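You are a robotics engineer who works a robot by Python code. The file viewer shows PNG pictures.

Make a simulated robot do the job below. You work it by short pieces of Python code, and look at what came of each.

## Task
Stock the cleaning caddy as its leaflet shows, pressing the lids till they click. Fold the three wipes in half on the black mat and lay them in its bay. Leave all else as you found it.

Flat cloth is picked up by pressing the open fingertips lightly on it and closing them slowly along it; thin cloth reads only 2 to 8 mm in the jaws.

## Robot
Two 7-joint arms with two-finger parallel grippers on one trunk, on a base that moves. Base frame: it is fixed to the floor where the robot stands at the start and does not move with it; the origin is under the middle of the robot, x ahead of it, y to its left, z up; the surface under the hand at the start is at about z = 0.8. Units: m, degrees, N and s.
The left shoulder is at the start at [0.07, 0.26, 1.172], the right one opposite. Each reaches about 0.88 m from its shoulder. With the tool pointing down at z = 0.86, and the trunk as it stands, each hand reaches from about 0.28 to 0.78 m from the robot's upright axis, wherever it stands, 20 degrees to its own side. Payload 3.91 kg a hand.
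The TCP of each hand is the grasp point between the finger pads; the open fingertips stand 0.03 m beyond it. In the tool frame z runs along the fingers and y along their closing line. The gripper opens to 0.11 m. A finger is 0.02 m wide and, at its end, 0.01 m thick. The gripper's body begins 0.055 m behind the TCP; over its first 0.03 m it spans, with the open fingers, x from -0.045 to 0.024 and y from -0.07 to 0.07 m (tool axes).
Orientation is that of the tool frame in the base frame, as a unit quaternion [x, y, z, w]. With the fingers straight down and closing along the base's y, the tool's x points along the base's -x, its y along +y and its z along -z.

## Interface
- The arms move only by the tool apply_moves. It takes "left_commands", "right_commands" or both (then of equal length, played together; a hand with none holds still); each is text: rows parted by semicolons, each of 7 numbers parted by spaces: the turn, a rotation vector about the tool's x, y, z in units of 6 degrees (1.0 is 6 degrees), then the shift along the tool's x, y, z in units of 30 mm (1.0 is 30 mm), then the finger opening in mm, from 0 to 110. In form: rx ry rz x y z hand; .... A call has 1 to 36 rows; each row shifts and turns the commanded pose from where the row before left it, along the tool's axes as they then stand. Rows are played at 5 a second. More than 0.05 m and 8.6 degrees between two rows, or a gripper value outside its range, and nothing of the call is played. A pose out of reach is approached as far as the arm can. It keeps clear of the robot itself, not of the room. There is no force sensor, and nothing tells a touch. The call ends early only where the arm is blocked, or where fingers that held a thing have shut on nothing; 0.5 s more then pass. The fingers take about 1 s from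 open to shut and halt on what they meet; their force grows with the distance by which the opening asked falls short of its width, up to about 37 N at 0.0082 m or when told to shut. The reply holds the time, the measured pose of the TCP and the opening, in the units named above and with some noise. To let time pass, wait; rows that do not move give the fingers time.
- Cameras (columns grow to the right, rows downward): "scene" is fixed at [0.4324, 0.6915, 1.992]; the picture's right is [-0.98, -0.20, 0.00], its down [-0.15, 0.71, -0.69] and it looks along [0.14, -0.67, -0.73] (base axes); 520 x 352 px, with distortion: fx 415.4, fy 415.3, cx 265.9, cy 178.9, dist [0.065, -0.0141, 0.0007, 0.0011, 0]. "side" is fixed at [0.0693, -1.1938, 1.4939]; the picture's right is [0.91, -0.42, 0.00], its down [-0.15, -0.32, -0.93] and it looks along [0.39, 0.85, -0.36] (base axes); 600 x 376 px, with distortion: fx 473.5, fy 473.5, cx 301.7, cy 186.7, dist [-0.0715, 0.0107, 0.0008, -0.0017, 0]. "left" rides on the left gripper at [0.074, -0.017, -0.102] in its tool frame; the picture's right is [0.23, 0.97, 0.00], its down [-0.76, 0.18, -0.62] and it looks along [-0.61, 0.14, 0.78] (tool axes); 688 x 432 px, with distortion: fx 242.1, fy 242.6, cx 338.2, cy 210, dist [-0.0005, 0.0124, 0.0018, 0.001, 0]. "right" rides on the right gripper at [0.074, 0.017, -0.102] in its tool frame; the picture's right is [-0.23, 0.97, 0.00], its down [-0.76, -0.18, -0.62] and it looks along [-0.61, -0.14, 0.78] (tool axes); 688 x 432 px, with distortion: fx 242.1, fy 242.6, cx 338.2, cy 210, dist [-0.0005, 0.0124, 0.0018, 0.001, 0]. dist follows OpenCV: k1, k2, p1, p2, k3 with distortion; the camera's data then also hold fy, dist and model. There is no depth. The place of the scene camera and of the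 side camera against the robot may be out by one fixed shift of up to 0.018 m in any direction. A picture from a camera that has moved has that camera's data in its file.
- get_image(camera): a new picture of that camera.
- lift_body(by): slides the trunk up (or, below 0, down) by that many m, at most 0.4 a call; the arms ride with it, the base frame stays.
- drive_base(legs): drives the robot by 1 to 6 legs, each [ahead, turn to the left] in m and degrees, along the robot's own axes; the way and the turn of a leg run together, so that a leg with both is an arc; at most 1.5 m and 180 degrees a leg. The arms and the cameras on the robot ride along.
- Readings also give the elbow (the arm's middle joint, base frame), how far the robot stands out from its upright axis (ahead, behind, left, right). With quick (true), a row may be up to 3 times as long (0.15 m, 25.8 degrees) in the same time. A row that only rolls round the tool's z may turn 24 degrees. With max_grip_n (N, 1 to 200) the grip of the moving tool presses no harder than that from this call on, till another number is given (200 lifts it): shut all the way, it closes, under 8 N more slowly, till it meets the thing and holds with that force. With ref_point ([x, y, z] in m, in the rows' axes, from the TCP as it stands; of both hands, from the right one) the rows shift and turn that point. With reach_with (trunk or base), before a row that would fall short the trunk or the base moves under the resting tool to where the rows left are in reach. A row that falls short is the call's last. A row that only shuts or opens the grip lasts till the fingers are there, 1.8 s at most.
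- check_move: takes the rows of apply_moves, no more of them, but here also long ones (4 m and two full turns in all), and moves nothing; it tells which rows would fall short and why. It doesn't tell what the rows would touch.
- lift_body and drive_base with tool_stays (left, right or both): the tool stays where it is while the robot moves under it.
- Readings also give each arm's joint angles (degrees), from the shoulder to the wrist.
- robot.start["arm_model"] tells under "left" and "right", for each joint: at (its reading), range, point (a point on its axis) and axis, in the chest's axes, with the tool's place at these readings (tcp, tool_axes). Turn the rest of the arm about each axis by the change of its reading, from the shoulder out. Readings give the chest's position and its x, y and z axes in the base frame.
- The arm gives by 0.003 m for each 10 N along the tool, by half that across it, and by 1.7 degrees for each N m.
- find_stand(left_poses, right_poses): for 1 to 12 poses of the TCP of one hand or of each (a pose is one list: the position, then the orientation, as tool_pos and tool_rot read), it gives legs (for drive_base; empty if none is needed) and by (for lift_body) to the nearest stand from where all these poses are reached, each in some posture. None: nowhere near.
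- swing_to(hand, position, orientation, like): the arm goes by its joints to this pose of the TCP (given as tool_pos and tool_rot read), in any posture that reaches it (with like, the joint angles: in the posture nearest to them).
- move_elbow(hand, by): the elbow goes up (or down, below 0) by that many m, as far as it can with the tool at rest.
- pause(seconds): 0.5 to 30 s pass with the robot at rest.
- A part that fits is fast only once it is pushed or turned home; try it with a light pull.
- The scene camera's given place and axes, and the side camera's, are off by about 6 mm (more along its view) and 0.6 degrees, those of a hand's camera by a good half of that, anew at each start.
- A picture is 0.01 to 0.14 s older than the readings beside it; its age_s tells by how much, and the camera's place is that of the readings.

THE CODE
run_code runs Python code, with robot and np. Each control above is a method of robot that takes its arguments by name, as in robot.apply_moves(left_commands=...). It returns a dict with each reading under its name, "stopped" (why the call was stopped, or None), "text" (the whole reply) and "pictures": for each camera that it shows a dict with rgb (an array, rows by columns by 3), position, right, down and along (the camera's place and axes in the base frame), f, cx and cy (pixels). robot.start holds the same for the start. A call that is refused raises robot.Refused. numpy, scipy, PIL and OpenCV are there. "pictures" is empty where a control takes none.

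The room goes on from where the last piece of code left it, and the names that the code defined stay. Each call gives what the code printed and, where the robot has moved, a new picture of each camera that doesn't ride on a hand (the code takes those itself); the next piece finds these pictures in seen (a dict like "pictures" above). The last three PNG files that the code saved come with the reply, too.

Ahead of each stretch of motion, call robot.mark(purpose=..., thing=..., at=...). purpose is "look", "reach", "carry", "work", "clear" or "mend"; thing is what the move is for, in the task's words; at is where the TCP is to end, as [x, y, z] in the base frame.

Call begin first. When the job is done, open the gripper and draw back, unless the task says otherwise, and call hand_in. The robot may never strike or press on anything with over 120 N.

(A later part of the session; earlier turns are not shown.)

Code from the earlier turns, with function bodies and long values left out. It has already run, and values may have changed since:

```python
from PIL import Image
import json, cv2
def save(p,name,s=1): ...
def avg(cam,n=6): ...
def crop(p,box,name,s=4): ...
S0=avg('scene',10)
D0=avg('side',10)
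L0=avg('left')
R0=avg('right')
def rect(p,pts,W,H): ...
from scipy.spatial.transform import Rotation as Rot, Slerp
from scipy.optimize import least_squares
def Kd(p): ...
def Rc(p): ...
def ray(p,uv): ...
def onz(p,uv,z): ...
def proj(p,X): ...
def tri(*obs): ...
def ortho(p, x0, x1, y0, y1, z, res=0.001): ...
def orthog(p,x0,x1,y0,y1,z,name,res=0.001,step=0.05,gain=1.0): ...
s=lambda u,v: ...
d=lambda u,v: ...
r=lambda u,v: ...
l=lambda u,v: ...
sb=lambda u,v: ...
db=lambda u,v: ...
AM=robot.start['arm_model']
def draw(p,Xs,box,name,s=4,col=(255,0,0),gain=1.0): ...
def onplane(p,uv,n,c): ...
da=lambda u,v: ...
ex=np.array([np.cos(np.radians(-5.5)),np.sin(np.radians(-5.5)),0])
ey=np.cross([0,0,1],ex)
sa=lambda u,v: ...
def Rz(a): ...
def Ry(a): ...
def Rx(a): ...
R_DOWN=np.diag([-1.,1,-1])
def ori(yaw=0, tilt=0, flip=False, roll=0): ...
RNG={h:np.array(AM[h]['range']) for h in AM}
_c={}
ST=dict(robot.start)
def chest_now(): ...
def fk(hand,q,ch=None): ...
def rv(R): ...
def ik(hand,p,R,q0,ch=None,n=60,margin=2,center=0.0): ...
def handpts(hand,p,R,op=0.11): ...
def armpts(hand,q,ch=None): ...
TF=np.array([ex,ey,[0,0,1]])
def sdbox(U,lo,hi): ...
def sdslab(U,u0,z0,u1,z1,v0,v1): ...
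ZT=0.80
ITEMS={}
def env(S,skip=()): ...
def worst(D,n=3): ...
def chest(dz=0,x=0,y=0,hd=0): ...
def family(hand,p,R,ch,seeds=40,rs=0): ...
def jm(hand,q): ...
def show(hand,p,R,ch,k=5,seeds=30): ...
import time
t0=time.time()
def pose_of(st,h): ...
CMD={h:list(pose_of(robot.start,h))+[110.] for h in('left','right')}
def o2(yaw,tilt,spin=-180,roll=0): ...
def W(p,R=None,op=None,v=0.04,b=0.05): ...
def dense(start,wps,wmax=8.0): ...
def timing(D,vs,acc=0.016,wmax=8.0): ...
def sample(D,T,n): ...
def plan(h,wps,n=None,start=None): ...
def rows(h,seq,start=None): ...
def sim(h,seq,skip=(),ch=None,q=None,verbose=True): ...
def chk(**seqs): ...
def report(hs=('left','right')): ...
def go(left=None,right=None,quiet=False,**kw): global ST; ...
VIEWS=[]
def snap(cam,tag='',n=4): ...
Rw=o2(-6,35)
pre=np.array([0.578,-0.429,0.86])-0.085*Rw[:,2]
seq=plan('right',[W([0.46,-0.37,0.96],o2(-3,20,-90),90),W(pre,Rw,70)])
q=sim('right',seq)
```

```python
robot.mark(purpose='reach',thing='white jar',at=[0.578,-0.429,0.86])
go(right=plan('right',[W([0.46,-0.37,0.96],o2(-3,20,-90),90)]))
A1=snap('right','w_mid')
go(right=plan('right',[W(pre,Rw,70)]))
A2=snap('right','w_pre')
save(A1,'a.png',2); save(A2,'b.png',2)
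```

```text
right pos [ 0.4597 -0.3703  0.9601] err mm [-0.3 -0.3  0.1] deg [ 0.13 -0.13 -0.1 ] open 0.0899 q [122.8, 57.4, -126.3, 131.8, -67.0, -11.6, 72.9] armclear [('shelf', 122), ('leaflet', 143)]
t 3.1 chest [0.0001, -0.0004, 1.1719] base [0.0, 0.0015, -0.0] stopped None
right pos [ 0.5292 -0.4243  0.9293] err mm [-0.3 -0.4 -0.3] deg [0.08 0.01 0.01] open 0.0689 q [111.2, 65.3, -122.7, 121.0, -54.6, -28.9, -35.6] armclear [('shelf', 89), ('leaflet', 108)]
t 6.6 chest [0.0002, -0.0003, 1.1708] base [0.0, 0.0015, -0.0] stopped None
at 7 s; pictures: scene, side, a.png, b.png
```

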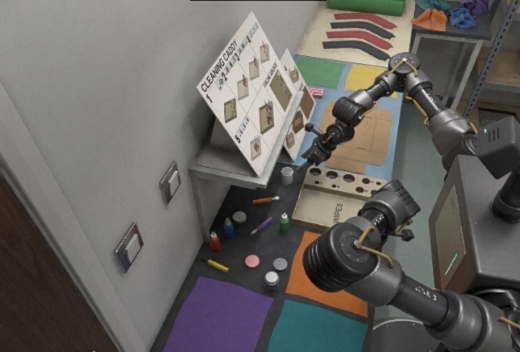

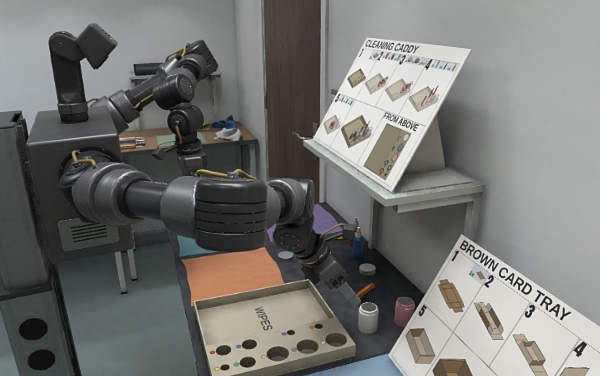

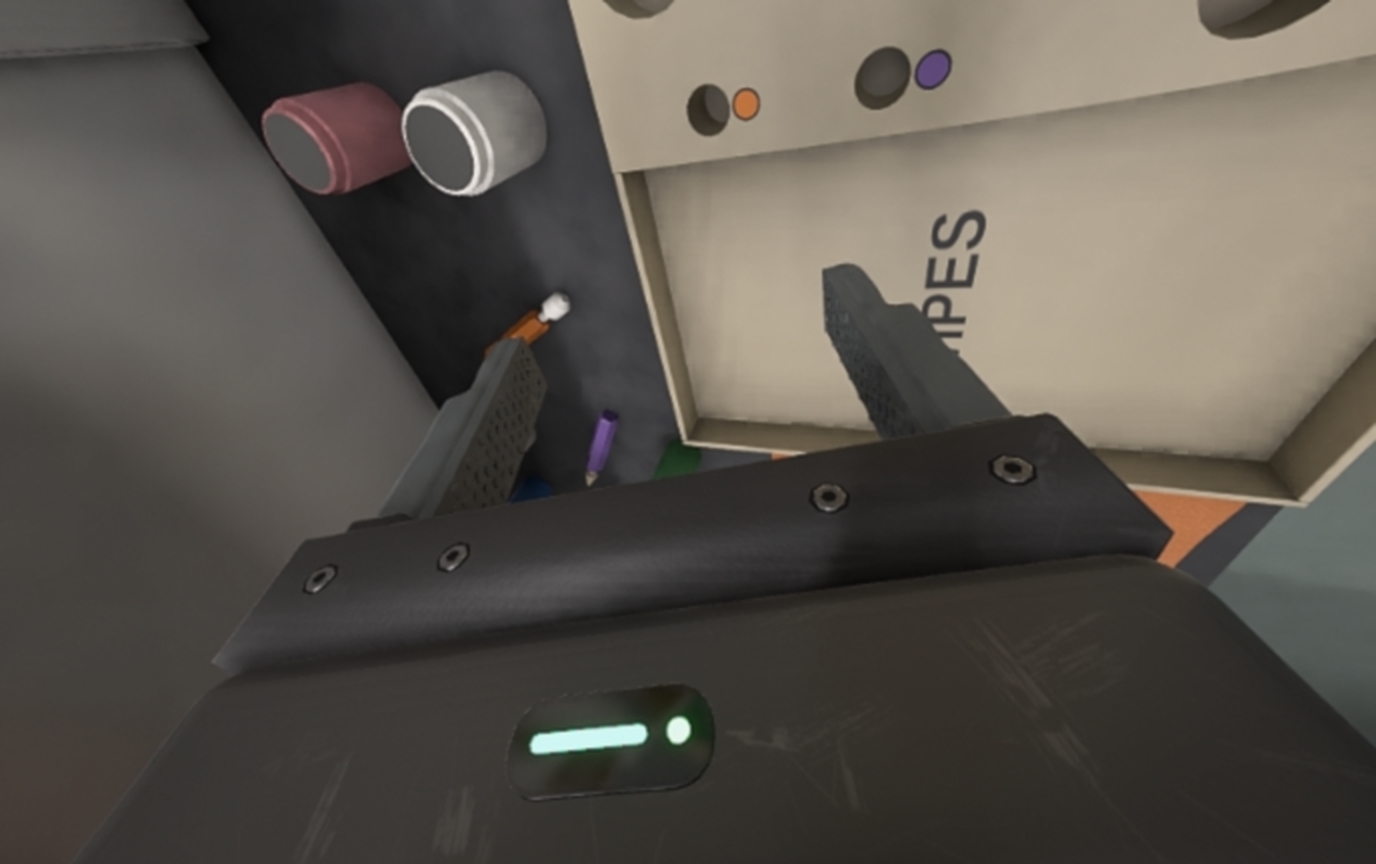

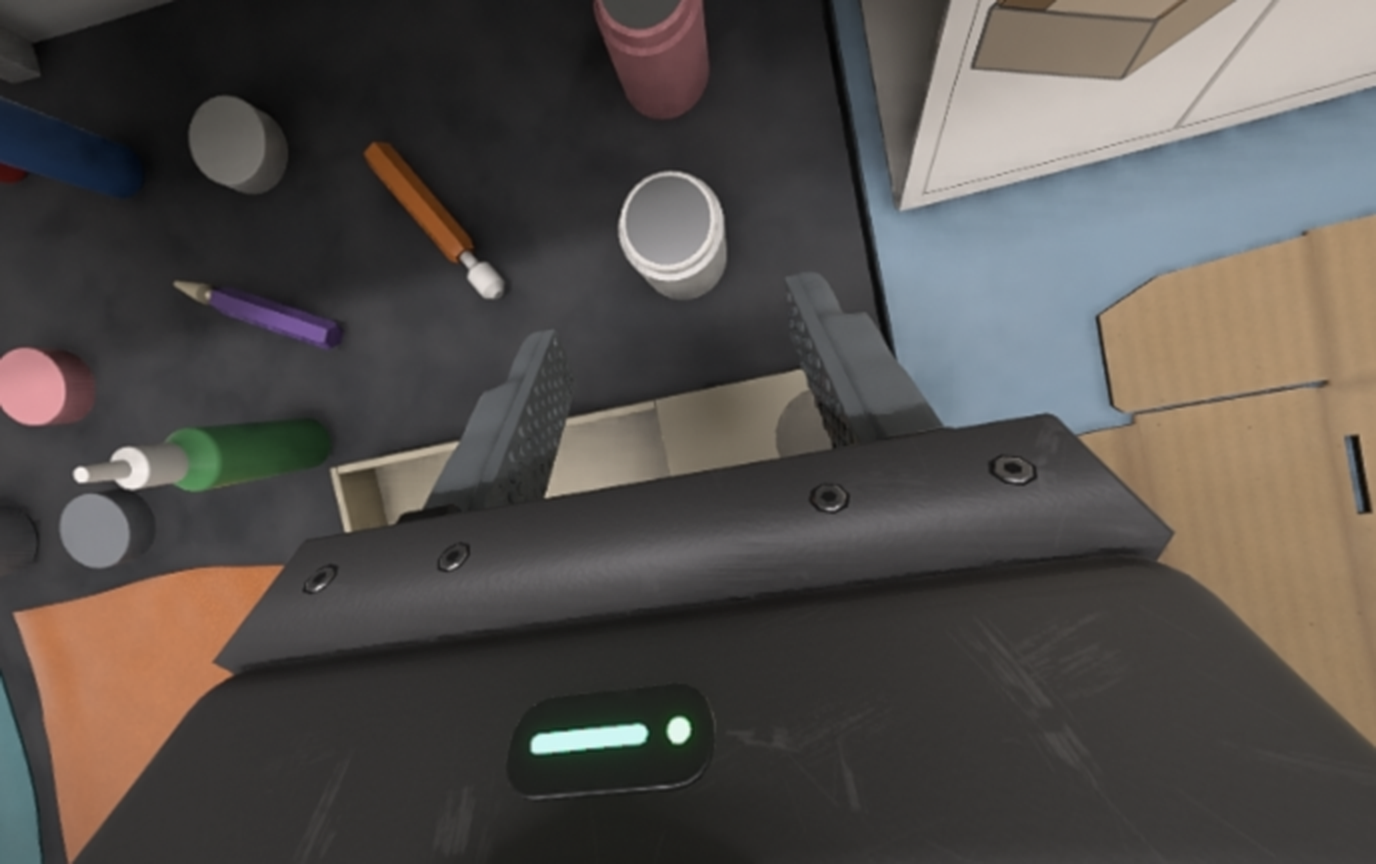

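```python
from scipy.ndimage import map_coordinates, gaussian_filter
def circ(c,r,n=72,a0=0,a1=360):
    a=np.radians(np.linspace(a0,a1,n)); return np.array(c)+r*np.c_[np.cos(a),np.sin(a),0*a]
def edges(p,uv,nrm,w,sign=0):
    im=p.setdefault('_f',gaussian_filter(p['rgb'].astype(float),(0.5,0.5,0))) if '_f' not in p else p['_f']
    ts=np.arange(-w-.5,w+.51,0.25); Q=uv[:,None,:]+ts[None,:,None]*nrm[:,None,:]
    V=np.stack([map_coordinates(im[...,k],[Q[...,1],Q[...,0]],order=1,mode='nearest') for k in range(3)],-1)
    G=V[:,4:]-V[:,:-4]; g=np.linalg.norm(G,axis=2) if sign==0 else np.maximum(sign*G.sum(2)/1.73,0)
    t=ts[2:-2]; i=g.argmax(1); out=np.zeros(len(uv))
    for k in range(len(uv)):
        a,b=max(0,i[k]-3),min(len(t),i[k]+4); ww=np.maximum(g[k,a:b]-0.6*g[k,i[k]],0)+1e-9; out[k]=(ww*t[a:b]).sum()/ww.sum()
    H,Wd=im.shape[:2]; E=uv+out[:,None]*nrm
    ok=(i>0)&(i<len(t)-1)&(g.max(1)>4)&(E[:,0]>1.5)&(E[:,0]<Wd-2.5)&(E[:,1]>1.5)&(E[:,1]<H-2.5)
    return E,ok
def fitcirc(p,c,r,ws=(3,2,1.5,1.2),sign=0,arcs=((0,355),),fixr=False,mask=None):
    c=np.array(c,float)
    for w in ws:
        X=np.vstack([circ(c,r,max(6,int(abs(b-a)/5)),a,b) for a,b in arcs]); uv=proj(p,X)
        rad=(X-c)/r; tg=proj(p,X+1e-4*np.cross([0,0,1],rad))-uv; nrm=np.c_[tg[:,1],-tg[:,0]]; nrm/=np.linalg.norm(nrm,axis=1)[:,None]
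        o=proj(p,X+1e-4*rad)-uv; sc=(o*nrm).sum(1)/1e-4; nrm*=np.sign(sc)[:,None]; sc=np.abs(sc)
        E,ok=edges(p,uv,nrm,w,sign)
        if mask is not None: ok&=mask(uv)
        if ok.sum()<6: return c,r,9,E[ok]
        Y=onz(p,E[ok],c[2]); s_=sc[ok]
        f=lambda x:(np.hypot(Y[:,0]-x[0],Y[:,1]-x[1])-(r if fixr else x[2]))*s_
        sol=least_squares(f,[c[0],c[1],r],loss='cauchy',f_scale=0.3,x_scale=0.001); c[:2]=sol.x[:2]
        if not fixr: r=sol.x[2]
    return c,r,float(np.median(np.abs(sol.fun))),E[ok]
OBS=[] # (view, name, uv, sigma)
def addobs(p,name,uv,sig=0.4):
    global OBS
    OBS=[o for o in OBS if not(o[0] is p and o[1]==name)]+[(p,name,np.array(uv,float),sig)]
def addcirc(p,name,uv,z,r,sig=0.25,**kw):
    c,r2,e,E=fitcirc(p,onz(p,np.array(uv,float),z),r,**kw); print(p['tag'],p['cam'],name,c,'r %.4f'%r2,'e %.2f'%e,len(E))
    addobs(p,name,proj(p,c),sig); return circ(c,r2)
h2=lambda u,v:np.array([u/2-.25,v/2-.25])-.25
ZC=0.829
Xs=[addcirc(R0,n,h2(*uv),z,r_,sign=sg) for n,uv,z,r_,sg in [('h_white',(448,296),ZC,.024,1),('h_grey',(397,187),ZC,.024,1),('h_pink',(326,40),ZC,.024,1),('h_orange',(522,259),ZC,.009,1),('h_purple',(480,138),ZC,.009,1),('d_white',(427,253),ZC,.0055,1),('d_grey',(368,129),ZC,.0055,1),('d_orange',(513,233),ZC,.0055,1),('d_purple',(468,102),ZC,.0055,1),('j_white',(562,433),.854,.0165,1),('l_grey',(1127,226),.812,.023,-1),('l_pink',(1093,348),.812,.023,-1)]]
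draw(R0,Xs,(120,0,620,250),'a.png',3)
Xs=[addcirc(A1,n,h2(*uv),z,r_,sign=sg) for n,uv,z,r_,sg in [('h_orange',(708,109),ZC,.009,1),('h_purple',(882,77),ZC,.009,1),('d_orange',(746,104),ZC,.0055,1),('d_purple',(933,69),ZC,.0055,1),('j_white',(440,147),.854,.0165,1),('j_pink',(297,150),.854,.0165,0)]]
draw(A1,Xs,(110,0,500,150),'b.png',4)
Xs=[addcirc(A2,n,h2(*uv),z,r_,sign=sg) for n,uv,z,r_,sg in [('j_white',(669,220),.854,.0165,1),('l_grey',(95,530),.812,.023,-1),('l_pink',(30,386),.812,.023,-1),('l_white',(226,140),.812,.023,-1)]]
draw(A2,Xs,(0,0,400,300),'c.png',4)
```

```text
start right h_white [ 0.4856 -0.4713  0.829 ] r 0.0228 e 0.09 71
start right h_grey [ 0.4212 -0.4656  0.829 ] r 0.0229 e 0.08 71
start right h_pink [ 0.3564 -0.4599  0.829 ] r 0.0230 e 0.07 50
start right h_orange [ 0.4729 -0.414   0.829 ] r 0.0088 e 0.07 71
start right h_purple [ 0.4083 -0.4082  0.829 ] r 0.0089 e 0.04 71
start right d_white [ 0.4564 -0.4691  0.829 ] r 0.0065 e 0.18 60
start right d_grey [ 0.3915 -0.4634  0.829 ] r 0.0058 e 0.14 71
start right d_orange [ 0.4572 -0.413   0.829 ] r 0.0058 e 0.10 66
start right d_purple [ 0.3925 -0.407   0.829 ] r 0.0057 e 0.07 71
start right j_white [ 0.5908 -0.4316  0.854 ] r 0.0165 e 0.13 71
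start right l_grey [ 0.5459 -0.051   0.812 ] r 0.0222 e 0.08 71
start right l_pink [ 0.6362 -0.0449  0.812 ] r 0.0224 e 0.06 71
w_mid right h_orange [ 0.4799 -0.418   0.829 ] r 0.0090 e 0.07 71
w_mid right h_purple [ 0.4152 -0.4121  0.829 ] r 0.0091 e 0.07 71
w_mid right d_orange [ 0.4642 -0.4165  0.829 ] r 0.0057 e 0.07 71
w_mid right d_purple [ 0.3994 -0.4106  0.829 ] r 0.0056 e 0.06 71
w_mid right j_white [ 0.5995 -0.4355  0.854 ] r 0.0173 e 0.12 71
w_mid right j_pink [ 0.6913 -0.4526  0.854 ] r 0.0183 e 0.19 62
w_pre right j_white [ 0.6032 -0.4308  0.854 ] r 0.0176 e 0.06 71
w_pre right l_grey [ 0.559  -0.0468  0.812 ] r 0.0227 e 0.10 71
w_pre right l_pink [ 0.6512 -0.0395  0.812 ] r 0.0228 e 0.10 54
w_pre right l_white [ 0.7388 -0.2113  0.812 ] r 0.0230 e 0.10 68
at 7 s; pictures: a.png, b.png, c.png
```

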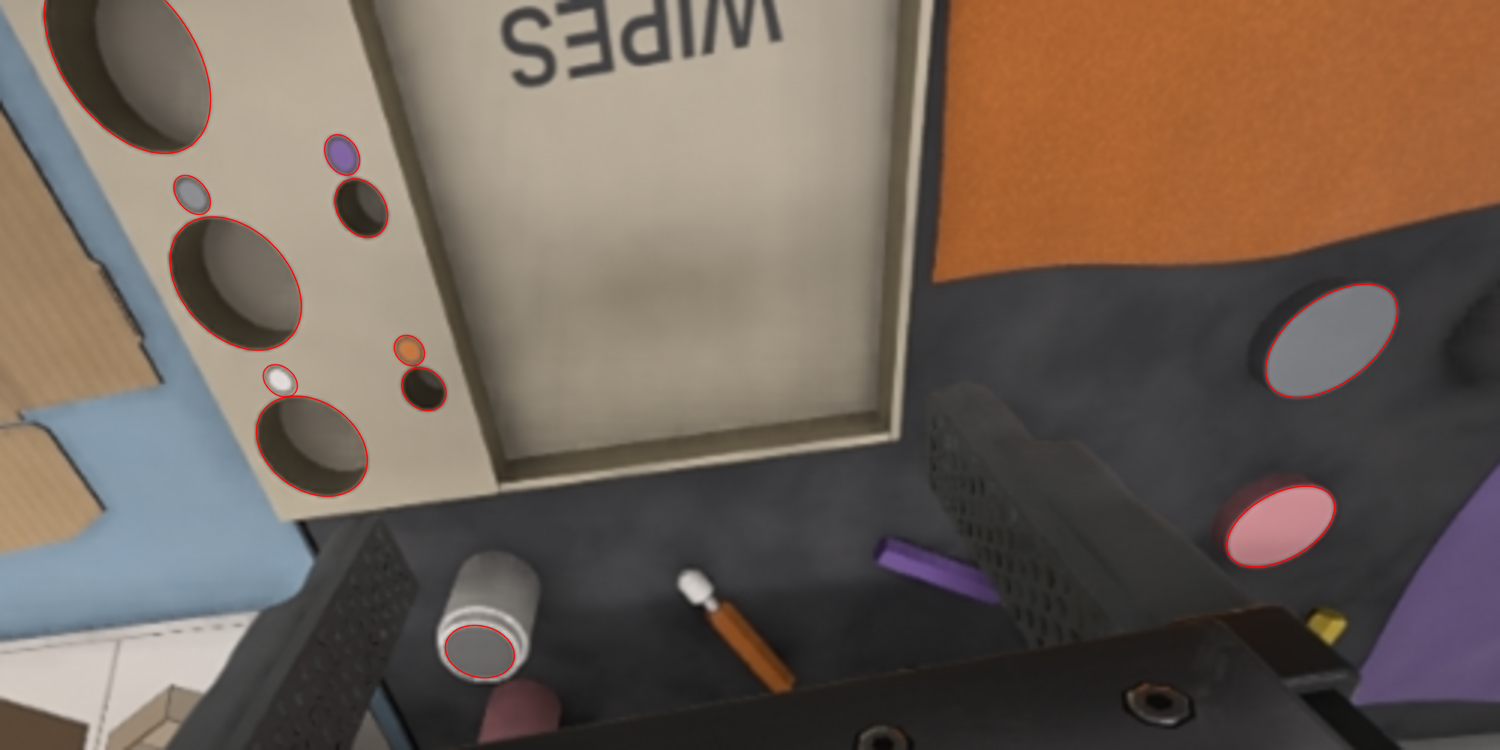

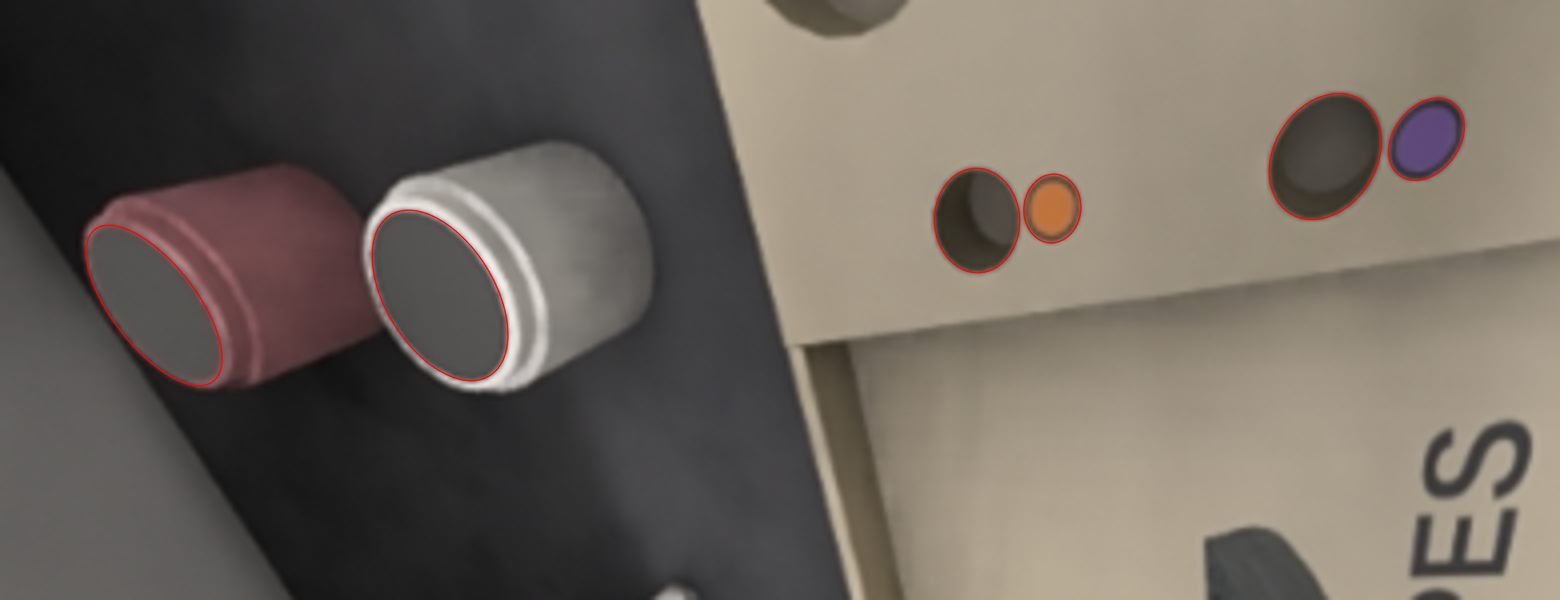

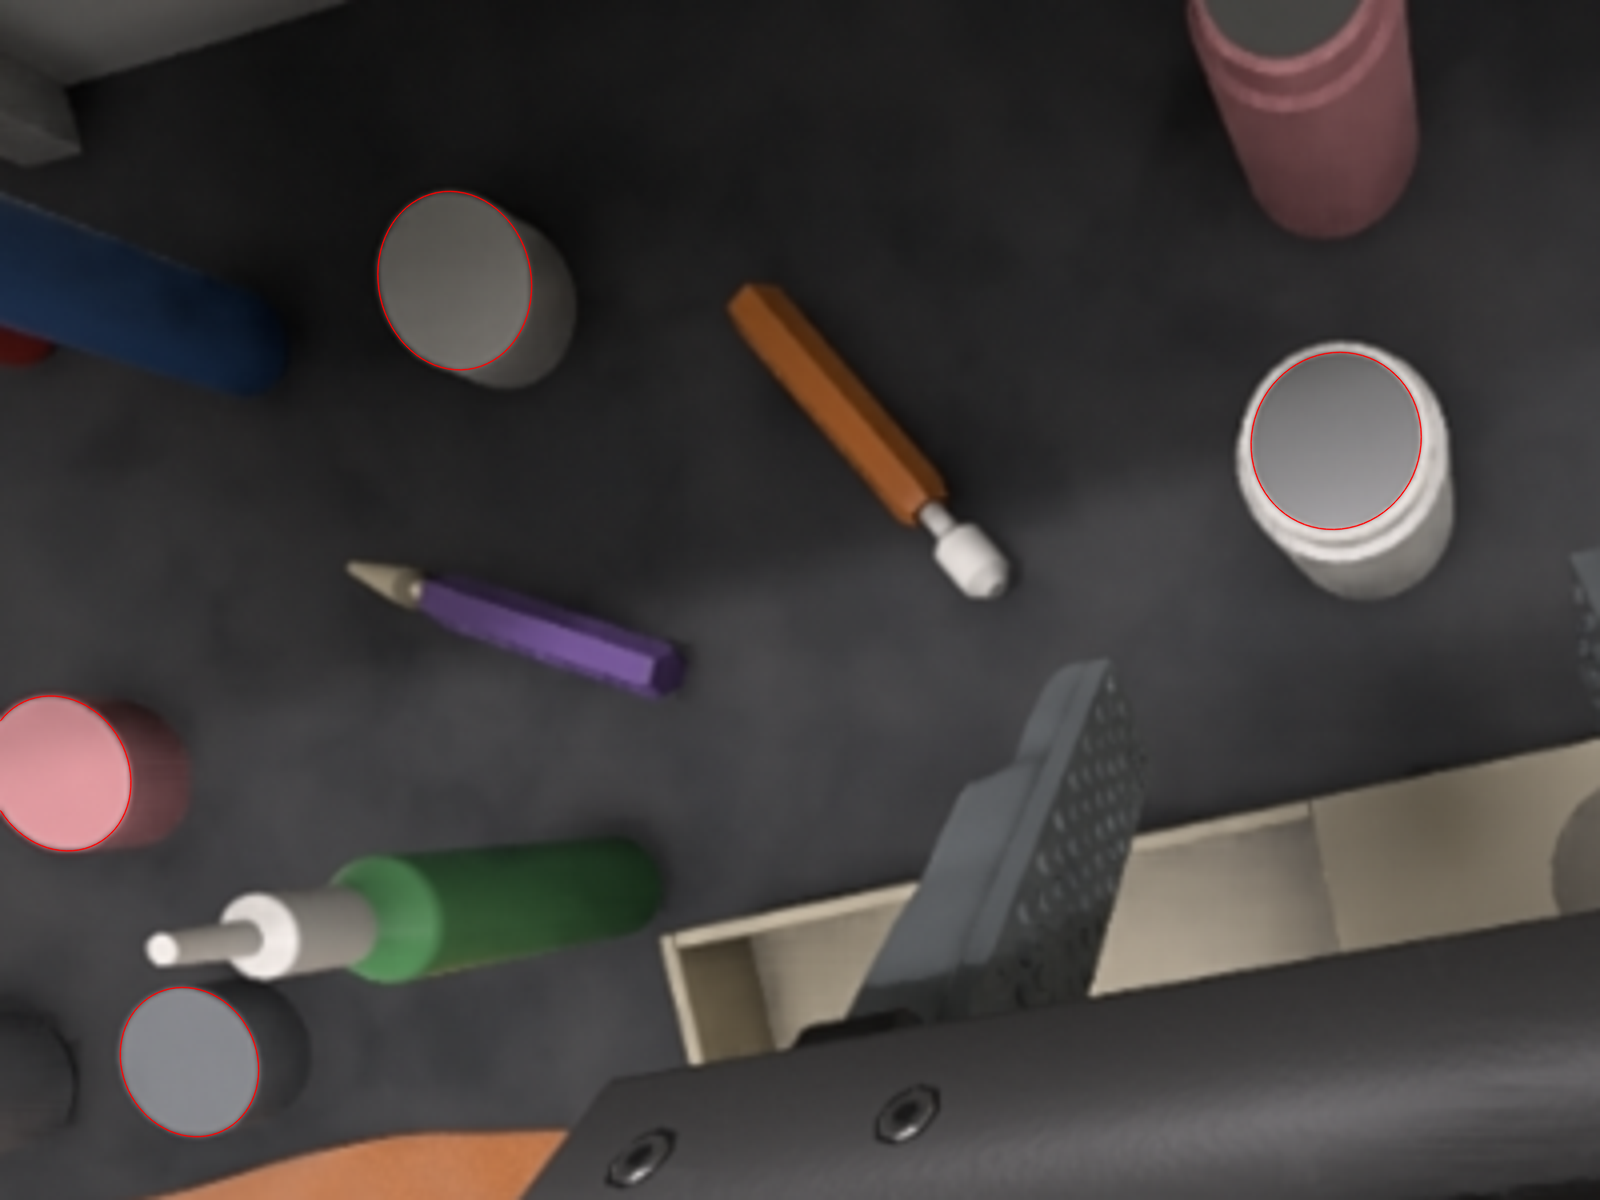

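```python
S1=snap('scene','w_pre',8); D1=snap('side','w_pre',8)
dd=lambda u,v:d(u,v)[1]; ss=lambda u,v:s(u,v)[1]
Xs=[addcirc(D1,n,dd(*uv),z,r_,sign=sg,ws=(1.5,1.2,1.0)) for n,uv,z,r_,sg in [('h_white',(881,723),ZC,.023,1),('h_grey',(737,757),ZC,.023,1),('h_pink',(589,793),ZC,.023,1),('h_green',(439,835),ZC,.016,1),('h_yellow',(325,862),ZC,.009,1),('h_red',(318,775),ZC,.016,1),('h_blue',(447,745),ZC,.016,1),('h_orange',(794,656),ZC,.009,1),('h_purple',(655,687),ZC,.009,1),('j_white',(1043,558),.854,.0165,1),('j_pink',(1229,530),.854,.0165,0),('l_white',(1037,358),.812,.023,-1)]]
draw(D1,Xs,(190,240,430,376),'a.png',6)
Xs=[addcirc(S1,n,ss(*uv),z,r_,sign=sg,ws=(1.5,1.2,1.0)) for n,uv,z,r_,sg in [('h_white',(826,107),ZC,.023,1),('h_grey',(911,124),ZC,.023,1),('h_pink',(995,139),ZC,.023,1),('h_green',(1080,154),ZC,.016,1),('h_yellow',(1143,166),ZC,.009,1),('h_blue',(1049,199),ZC,.016,1),('h_orange',(835,163),ZC,.009,1),('h_purple',(920,180),ZC,.009,1),('l_pink',(511,553),.812,.023,-1),('l_grey',(651,569),.812,.023,-1),('l_white',(447,331),.812,.023,-1),('j_grey',(608,632),.854,.0165,-1)]]
draw(S1,Xs,(190,160,400,300),'b.png',6)
addcirc(L0,'l_grey',h2(524,446),.812,.023,sign=-1)
def corner(p,name,uv,sig=0.6,win=3):
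    g=cv2.cvtColor(p['rgb'],cv2.COLOR_RGB2GRAY); c=np.float32([[uv]])
    c2=cv2.cornerSubPix(g,c.copy(),(win,win),(-1,-1),(3,30,0.01))[0,0]
    if np.linalg.norm(c2-uv)>1.2: c2=uv; sig=1.0
    addobs(p,name,c2,sig)
for p_,f_,L_ in[(R0,h2,dict(o_fl=(1333,119),o_fr=(863,187),cc1=(839,293),cc2=(425,346),card1=(349,254),card2=(310,340))),
  (A1,h2,dict(cc1=(684,445),cc3=(1304,506))),
  (A2,h2,dict(cc1=(331,467),o_fl=(14,611),card2=(1099,316),lf=(899,210))),
  (L0,h2,dict(o_fl=(632,429),o_fr=(329,350),o_nl=(754,123),t_fr=(657,433),t_nr=(790,128),t_nl=(1108,262),p_nr=(652,460),cc1=(288,416))),
  (S0,ss,dict(o_fl=(678,713),o_fr=(775,404),o_nl=(1090,836),t_fr=(677,746),t_nr=(1091,875),p_nr=(619,742),p_fr=(247,630),cc1=(710,338),cc2=(797,78))),
  (D0,dd,dict(o_fl=(527,262),o_nl=(108,324),t_fr=(506,247),t_nr=(98,308),t_nl=(68,144),p_fr=(918,177),cc1=(746,421),cc2=(978,745),cc3=(168,533),lf=(1142,803)))]:
    for n,uv in L_.items(): corner(p_,n,f_(*uv))
for p_ in VIEWS: p_.setdefault('raw',(np.array(p_['position'],float),Rc(p_)))
CAL={c:np.zeros(6) for c in('left','right','scene','side')}; LM={}
def applycal(p,x=None,dv=np.zeros(6)):
    if 'raw' not in p: p['raw']=(np.array(p['position'],float),Rc(p))
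    x=CAL[p['cam']] if x is None else x; o,R=p['raw']; x=x+dv
    R2=Rot.from_rotvec(x[3:]).as_matrix()@R; p['position']=o+R.T@x[:3]; p['right'],p['down'],p['along']=R2
    return p
def pj(p,o,R,X):
    c=(X-o)@R.T; K,d=Kd(p); x=c[:,0]/c[:,2]; y=c[:,1]/c[:,2]; r2=x*x+y*y; k=1+d[0]*r2+d[1]*r2**2
    return np.c_[K[0,0]*(x*k+2*d[2]*x*y+d[3]*(r2+2*x*x))+K[0,2],K[1,1]*(y*k+d[2]*(r2+2*y*y)+2*d[3]*x*y)+K[1,2]]
def BA(extra=None,verbose=True):
    for p,_,_,_ in OBS: applycal(p)
    cnt={}
    for o in OBS: cnt.setdefault(o[1],[]).append(o)
    flat=lambda n:n[:2] in('h_','d_') or n[:2]=='cc'
    names=[n for n in cnt if len({tuple(o[0]['raw'][0].round(3)) for o in cnt[n]})>=2 or flat(n)]
    X0=np.array([LM[n] if n in LM else (tri(*[(o[0],o[2]) for o in cnt[n]])[0] if not flat(n) else onz(cnt[n][0][0],cnt[n][0][2],ZC)) for n in names])
    vs=[]
    for o in OBS:
        if o[1] in names and not any(o[0] is v for v in vs): vs.append(o[0])
    grp=[[o for o in OBS if o[0] is v and o[1] in names] for v in vs]
    G=[(np.array([names.index(o[1]) for o in g]),np.array([o[2] for o in g]),np.array([o[3] for o in g])) for g in grp]
    cams=list(CAL); hv=[i for i,v in enumerate(vs) if v['cam'] in CMD]
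    fi=[i for i,n in enumerate(names) if flat(n)]; li=[i for i,n in enumerate(names) if n[:2]=='l_']; wi=[i for i,n in enumerate(names) if n[:2] in('o_','t_','p_')]
    nx=24+6*len(hv)
    def f(x,det=False):
        X=x[nx:].reshape(-1,3); r_=[]; D=[]
        for i,v in enumerate(vs):
            c=x[6*cams.index(v['cam']):][:6]
            if i in hv: c=c+x[24+6*hv.index(i):][:6]
            o,R=v['raw']; e=pj(v,o+R.T@c[:3],Rot.from_rotvec(c[3:]).as_matrix()@R,X[G[i][0]])-G[i][1]
            D.append(e); e=(e/G[i][2][:,None]).ravel(); r_.append(np.sign(e)*np.sqrt(8*(np.sqrt(1+e*e/4)-1)))
        if det: return D
        for k,c in enumerate(cams): r_.append(x[6*k:6*k+6]/(np.r_[[.003]*3,[.006]*3] if c in CMD else np.r_[[.01]*3,[.01]*3]))
        r_.append((x[24:nx].reshape(-1,6)/np.r_[[.0005]*3,[.0015]*3]).ravel())
        for I,sg in((fi,.0003),(li,.0003),(wi,.001)):
            if I: r_.append((X[I,2]-X[I,2].mean())/sg)
        if extra: r_.append(extra({c:x[6*k:6*k+6] for k,c in enumerate(cams)}))
        return np.concatenate(r_)
    sol=least_squares(f,np.r_[np.concatenate([CAL[c] for c in cams]),np.zeros(6*len(hv)),X0.ravel()],x_scale=0.001,max_nfev=25)
    x=sol.x; sd=np.sqrt(np.diag(np.linalg.inv(sol.jac.T@sol.jac)))
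    for k,c in enumerate(cams):
        CAL[c]=x[6*k:6*k+6].copy(); print(c,(CAL[c][:3]*1000).round(1),np.degrees(CAL[c][3:]).round(2),'sd',(sd[6*k:6*k+3]*1000).round(1),np.degrees(sd[6*k+3:6*k+6]).round(2))
    for v in VIEWS: applycal(v)
    for i,(v,e) in enumerate(zip(vs,f(x,True))):
        dv=x[24+6*hv.index(i):][:6] if i in hv else np.zeros(6)
        v['dv']=dv
        if verbose: print(v['cam'],v['tag'],len(e),'rms %.2f'%np.sqrt((e**2).mean()),(dv[:3]*1000).round(1),np.degrees(dv[3:]).round(2),[(names[G[i][0][k]],e[k].round(1).tolist()) for k in range(len(e)) if np.abs(e[k]).max()>1.0])
    for i,n in enumerate(names):
        LM[n]=x[nx+3*i:][:3].copy()
        if verbose: print(n,LM[n],(sd[nx+3*i:][:3]*1000).round(1))
BA()
```

```text
w_pre side h_white [ 0.4821 -0.4736  0.829 ] r 0.0228 e 0.07 70
w_pre side h_grey [ 0.4168 -0.4677  0.829 ] r 0.0228 e 0.08 71
w_pre side h_pink [ 0.3517 -0.4621  0.829 ] r 0.0227 e 0.06 71
w_pre side h_green [ 0.2872 -0.4603  0.829 ] r 0.0158 e 0.07 71
w_pre side h_yellow [ 0.241  -0.4563  0.829 ] r 0.0085 e 0.09 71
w_pre side h_red [ 0.2527 -0.4052  0.829 ] r 0.0157 e 0.09 71
w_pre side h_blue [ 0.308  -0.4099  0.829 ] r 0.0158 e 0.06 71
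w_pre side h_orange [ 0.4687 -0.4165  0.829 ] r 0.0087 e 0.08 71
w_pre side h_purple [ 0.4038 -0.4104  0.829 ] r 0.0086 e 0.06 71
w_pre side j_white [ 0.5886 -0.4323  0.854 ] r 0.0158 e 0.18 70
w_pre side j_pink [ 0.6805 -0.4469  0.854 ] r 0.0180 e 0.14 68
w_pre side l_white [ 0.7212 -0.2185  0.812 ] r 0.0228 e 0.11 71
w_pre scene h_white [ 0.4786 -0.4688  0.829 ] r 0.0221 e 0.09 71
w_pre scene h_grey [ 0.4135 -0.4645  0.829 ] r 0.0219 e 0.08 71
w_pre scene h_pink [ 0.3482 -0.4597  0.829 ] r 0.0222 e 0.08 71
w_pre scene h_green [ 0.2838 -0.4588  0.829 ] r 0.0150 e 0.08 71
w_pre scene h_yellow [ 0.2368 -0.4554  0.829 ] r 0.0084 e 0.08 71
w_pre scene h_blue [ 0.3039 -0.408   0.829 ] r 0.0148 e 0.06 71
w_pre scene h_orange [ 0.4657 -0.4123  0.829 ] r 0.0077 e 0.06 71
w_pre scene h_purple [ 0.4006 -0.4072  0.829 ] r 0.0074 e 0.08 71
w_pre scene l_pink [ 0.6315 -0.0327  0.812 ] r 0.0231 e 0.07 71
w_pre scene l_grey [ 0.5392 -0.0404  0.812 ] r 0.0228 e 0.05 71
w_pre scene l_white [ 0.7191 -0.2041  0.812 ] r 0.0238 e 0.08 66
w_pre scene j_grey [0.553  0.0359 0.854 ] r 0.0185 e 0.08 69
start left l_grey [ 0.5537 -0.0457  0.812 ] r 0.0227 e 0.08 71
left [ 0.9 -0.4 -1.3] [ 0.01 -0.13 -0.04] sd [2.2 2.1 1.9] [0.26 0.24 0.22]
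right [ 1.3  3.8 -0.5] [ 0.31 -0.14 -0.18] sd [0.6 1.1 1.6] [0.11 0.1  0.17]
scene [-6.1  4.5  5.3] [-0.37  0.2  -0.64] sd [5.6 6.  6.1] [0.22 0.21 0.19]
side [8.4 1.2 4.3] [-0.25 -0.03 -0.29] sd [3.3 3.1 4.7] [0.13 0.17 0.14]
right start 17 rms 0.09 [ 0.1  0.2 -0.1] [ 0.02 -0.01  0.01] []
right w_mid 8 rms 0.08 [ 0.  -0.2 -0. ] [-0.01 -0.   -0.04] []
right w_pre 8 rms 0.11 [-0.   0.1  0.1] [0.01 0.   0.02] []
side w_pre 12 rms 0.04 [0. 0. 0.] [0. 0. 0.] []
scene w_pre 11 rms 0.05 [0. 0. 0.] [0. 0. 0.] []
left start 9 rms 0.23 [ 0. -0. -0.] [ 0.   -0.01 -0.  ] []
scene start 9 rms 0.32 [0. 0. 0.] [0. 0. 0.] []
side start 10 rms 0.32 [0. 0. 0.] [0. 0. 0.] []
h_white [ 0.4911 -0.4713  0.83  ] [0.9 0.8 2.2]
h_grey [ 0.4261 -0.4652  0.83  ] [0.8 0.8 2.2]
h_pink [ 0.361  -0.4592  0.83  ] [0.9 0.9 2.2]
h_orange [ 0.4783 -0.4136  0.83  ] [0.8 0.5 2.2]
h_purple [ 0.4132 -0.4077  0.83  ] [0.7 0.6 2.2]
d_white [ 0.4616 -0.4688  0.83  ] [0.9 0.8 2.2]
d_grey [ 0.3963 -0.4629  0.83  ] [0.8 0.9 2.2]
d_orange [ 0.4625 -0.4122  0.8301] [0.8 0.5 2.2]
d_purple [ 0.3973 -0.4062  0.83  ] [0.8 0.6 2.2]
j_white [ 0.5971 -0.4314  0.8561] [1.1 0.6 2.2]
l_grey [ 0.5543 -0.0445  0.8104] [1.2 1.5 2.2]
l_pink [ 0.6468 -0.038   0.8103] [1.5 1.6 2.2]
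j_pink [ 0.6871 -0.4482  0.8571] [1.6 0.8 2.2]
l_white [ 0.7341 -0.2114  0.8103] [1.6 1.2 2.2]
h_green [ 0.2967 -0.4571  0.83  ] [1.1 1.3 2.2]
h_yellow [ 0.2504 -0.4529  0.83  ] [1.2 1.4 2.2]
h_red [ 0.2624 -0.4015  0.83  ] [1.2 1.5 2.2]
h_blue [ 0.3175 -0.4066  0.8301] [1.  1.2 2.2]
o_fl [0.5214 0.0476 0.7993] [1.5 2.  2.3]
o_fr [ 0.4941 -0.2015  0.7994] [1.1 1.1 2.4]
cc1 [ 0.5453 -0.2247  0.83  ] [1.  1.  2.2]
cc2 [ 0.5192 -0.5048  0.8301] [1.2 1.1 2.2]
card2 [ 0.5078 -0.61    0.7978] [1.2 3.  4.6]
cc3 [ 0.2469 -0.1988  0.83  ] [1.4 1.8 2.2]
lf [ 0.5828 -0.5367  0.8031] [1.4 1.3 3.1]
o_nl [0.2702 0.078  0.7992] [1.7 2.2 2.5]
t_fr [0.5189 0.0692 0.7992] [1.8 2.2 2.5]
t_nr [0.2683 0.0991 0.7985] [1.7 2.3 2.5]
t_nl [0.2948 0.3452 0.7992] [2.5 4.6 2.6]
p_nr [0.5538 0.0719 0.7988] [2.1 2.2 2.5]
p_fr [0.8029 0.0434 0.7995] [2.6 2.8 2.5]
at 7 s; pictures: a.png, b.png
```

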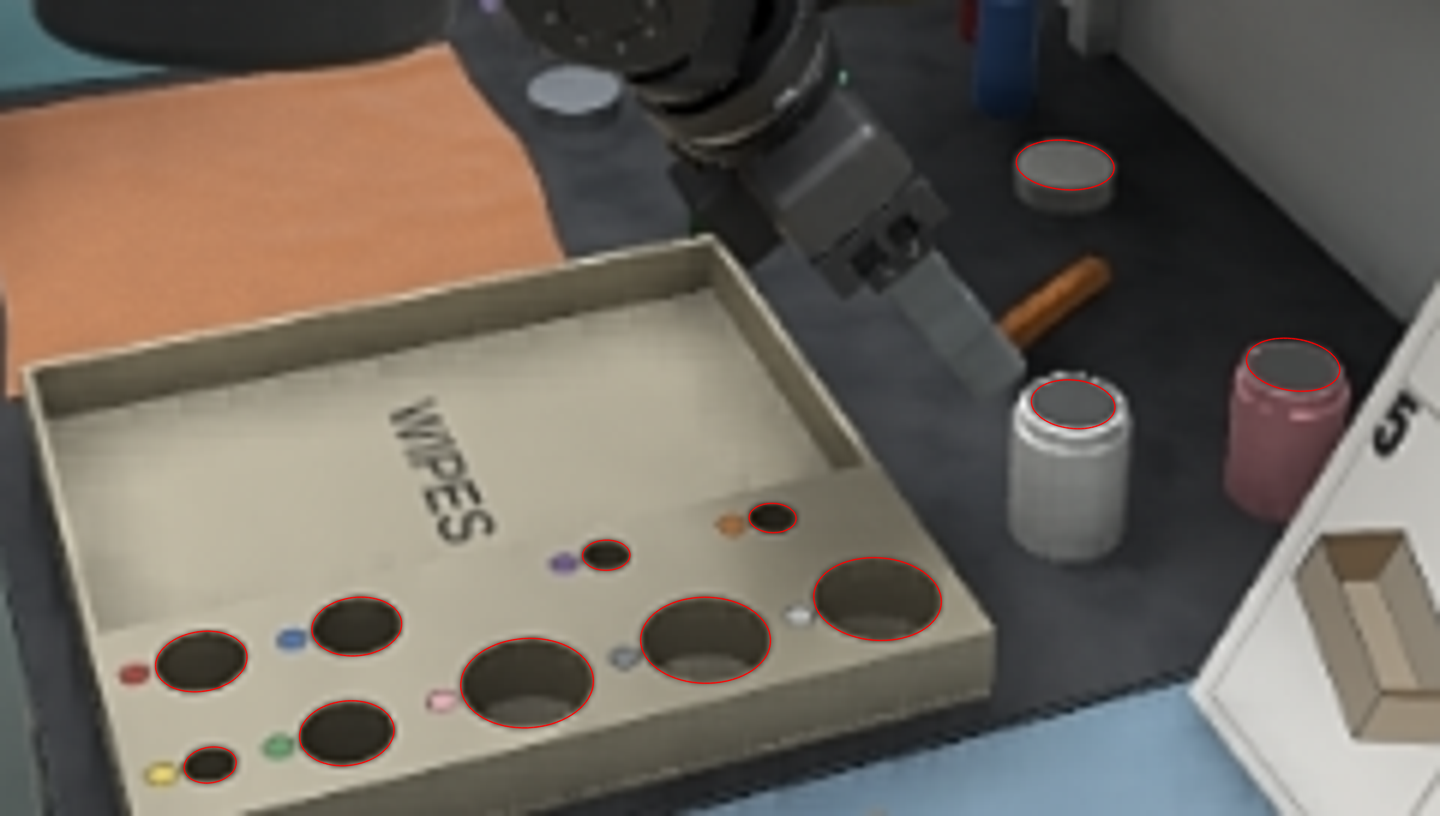

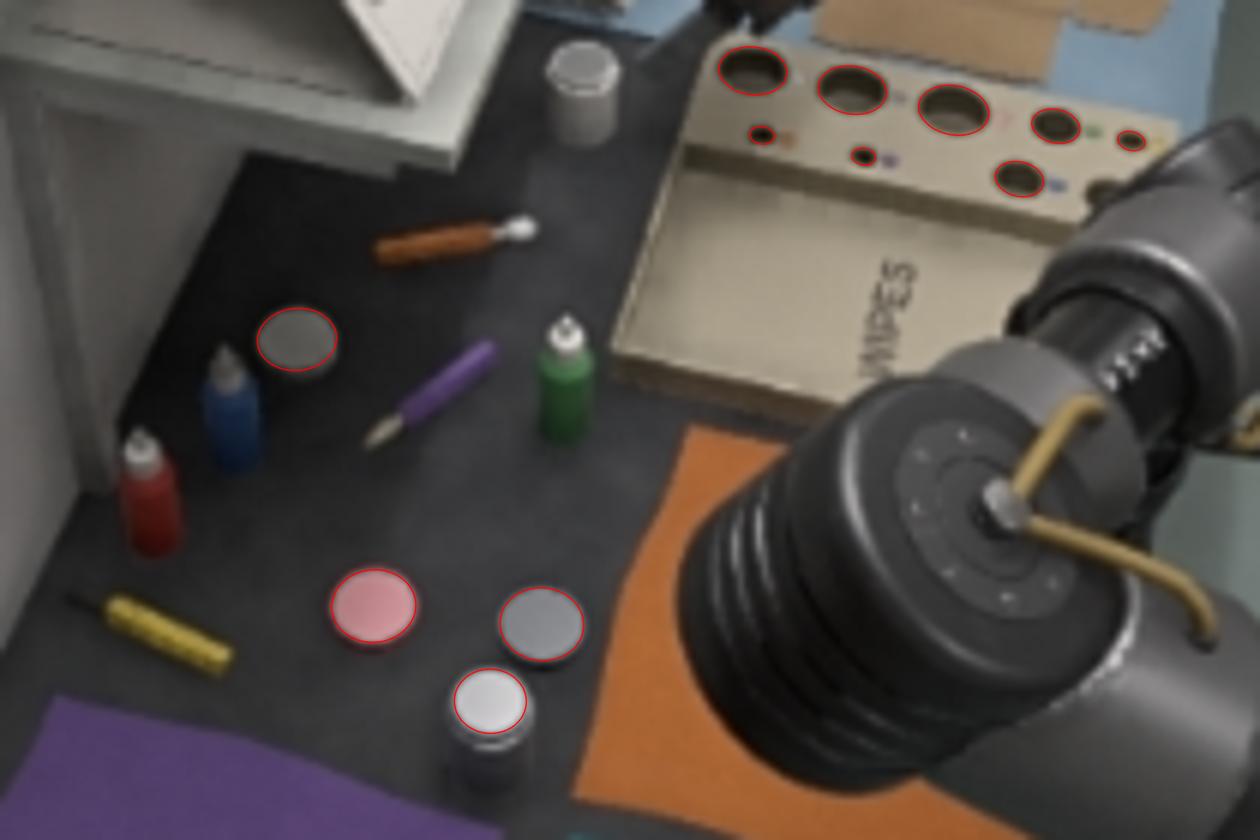

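```python
for v in VIEWS:
    if v['cam'] in CMD:
        p,R=pose_of(v['st'],v['cam']); print(v['cam'],v['tag'],R.T@(v['raw'][0]-p),(v['raw'][1]@R).round(4).tolist(),v['st'][v['cam']+'_opening'])
def fingers(v,op=None):
    p,R=pose_of(v['st'],v['cam']); op=v['st'][v['cam']+'_opening'] if op is None else op; out=[]
    for s_ in(-1,1):
        out.append(np.array([[-.01,s_*op/2,-.03],[-.01,s_*op/2,.03],[.01,s_*op/2,.03],[.01,s_*op/2,-.03]])@R.T+p)
        out.append(np.array([[.01,s_*op/2,.03],[.01,s_*(op/2+.01),.03],[.01,s_*(op/2+.01),.02]])@R.T+p)
    return out
ims=[draw(v,fingers(v),(200,115,500,225),None,5,gain=1.6) for v in(R0,A1,A2)]
Image.fromarray(np.vstack(ims)).save('a.png')
draw(L0,fingers(L0),(190,115,490,265),'b.png',5,gain=1.6);
```

```text
right start [ 0.0741  0.0182 -0.1015] [[-0.2269, 0.9739, -0.0004], [-0.7618, -0.1778, -0.6229], [-0.6067, -0.1411, 0.7823]] 0.1099
left start [ 0.0723 -0.0174 -0.1023] [[0.2256, 0.9742, 0.0001], [-0.7616, 0.1765, -0.6235], [-0.6075, 0.1406, 0.7818]] 0.1099
right w_mid [ 0.073   0.017  -0.1015] [[-0.2266, 0.974, 0.0001], [-0.7624, -0.1774, -0.6224], [-0.6062, -0.1411, 0.7827]] 0.0899
right w_pre [ 0.0742  0.0161 -0.1017] [[-0.2286, 0.9735, -0.0009], [-0.7623, -0.1796, -0.6218], [-0.6055, -0.1414, 0.7832]] 0.0689
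at 7 s; pictures: a.png, b.png
```

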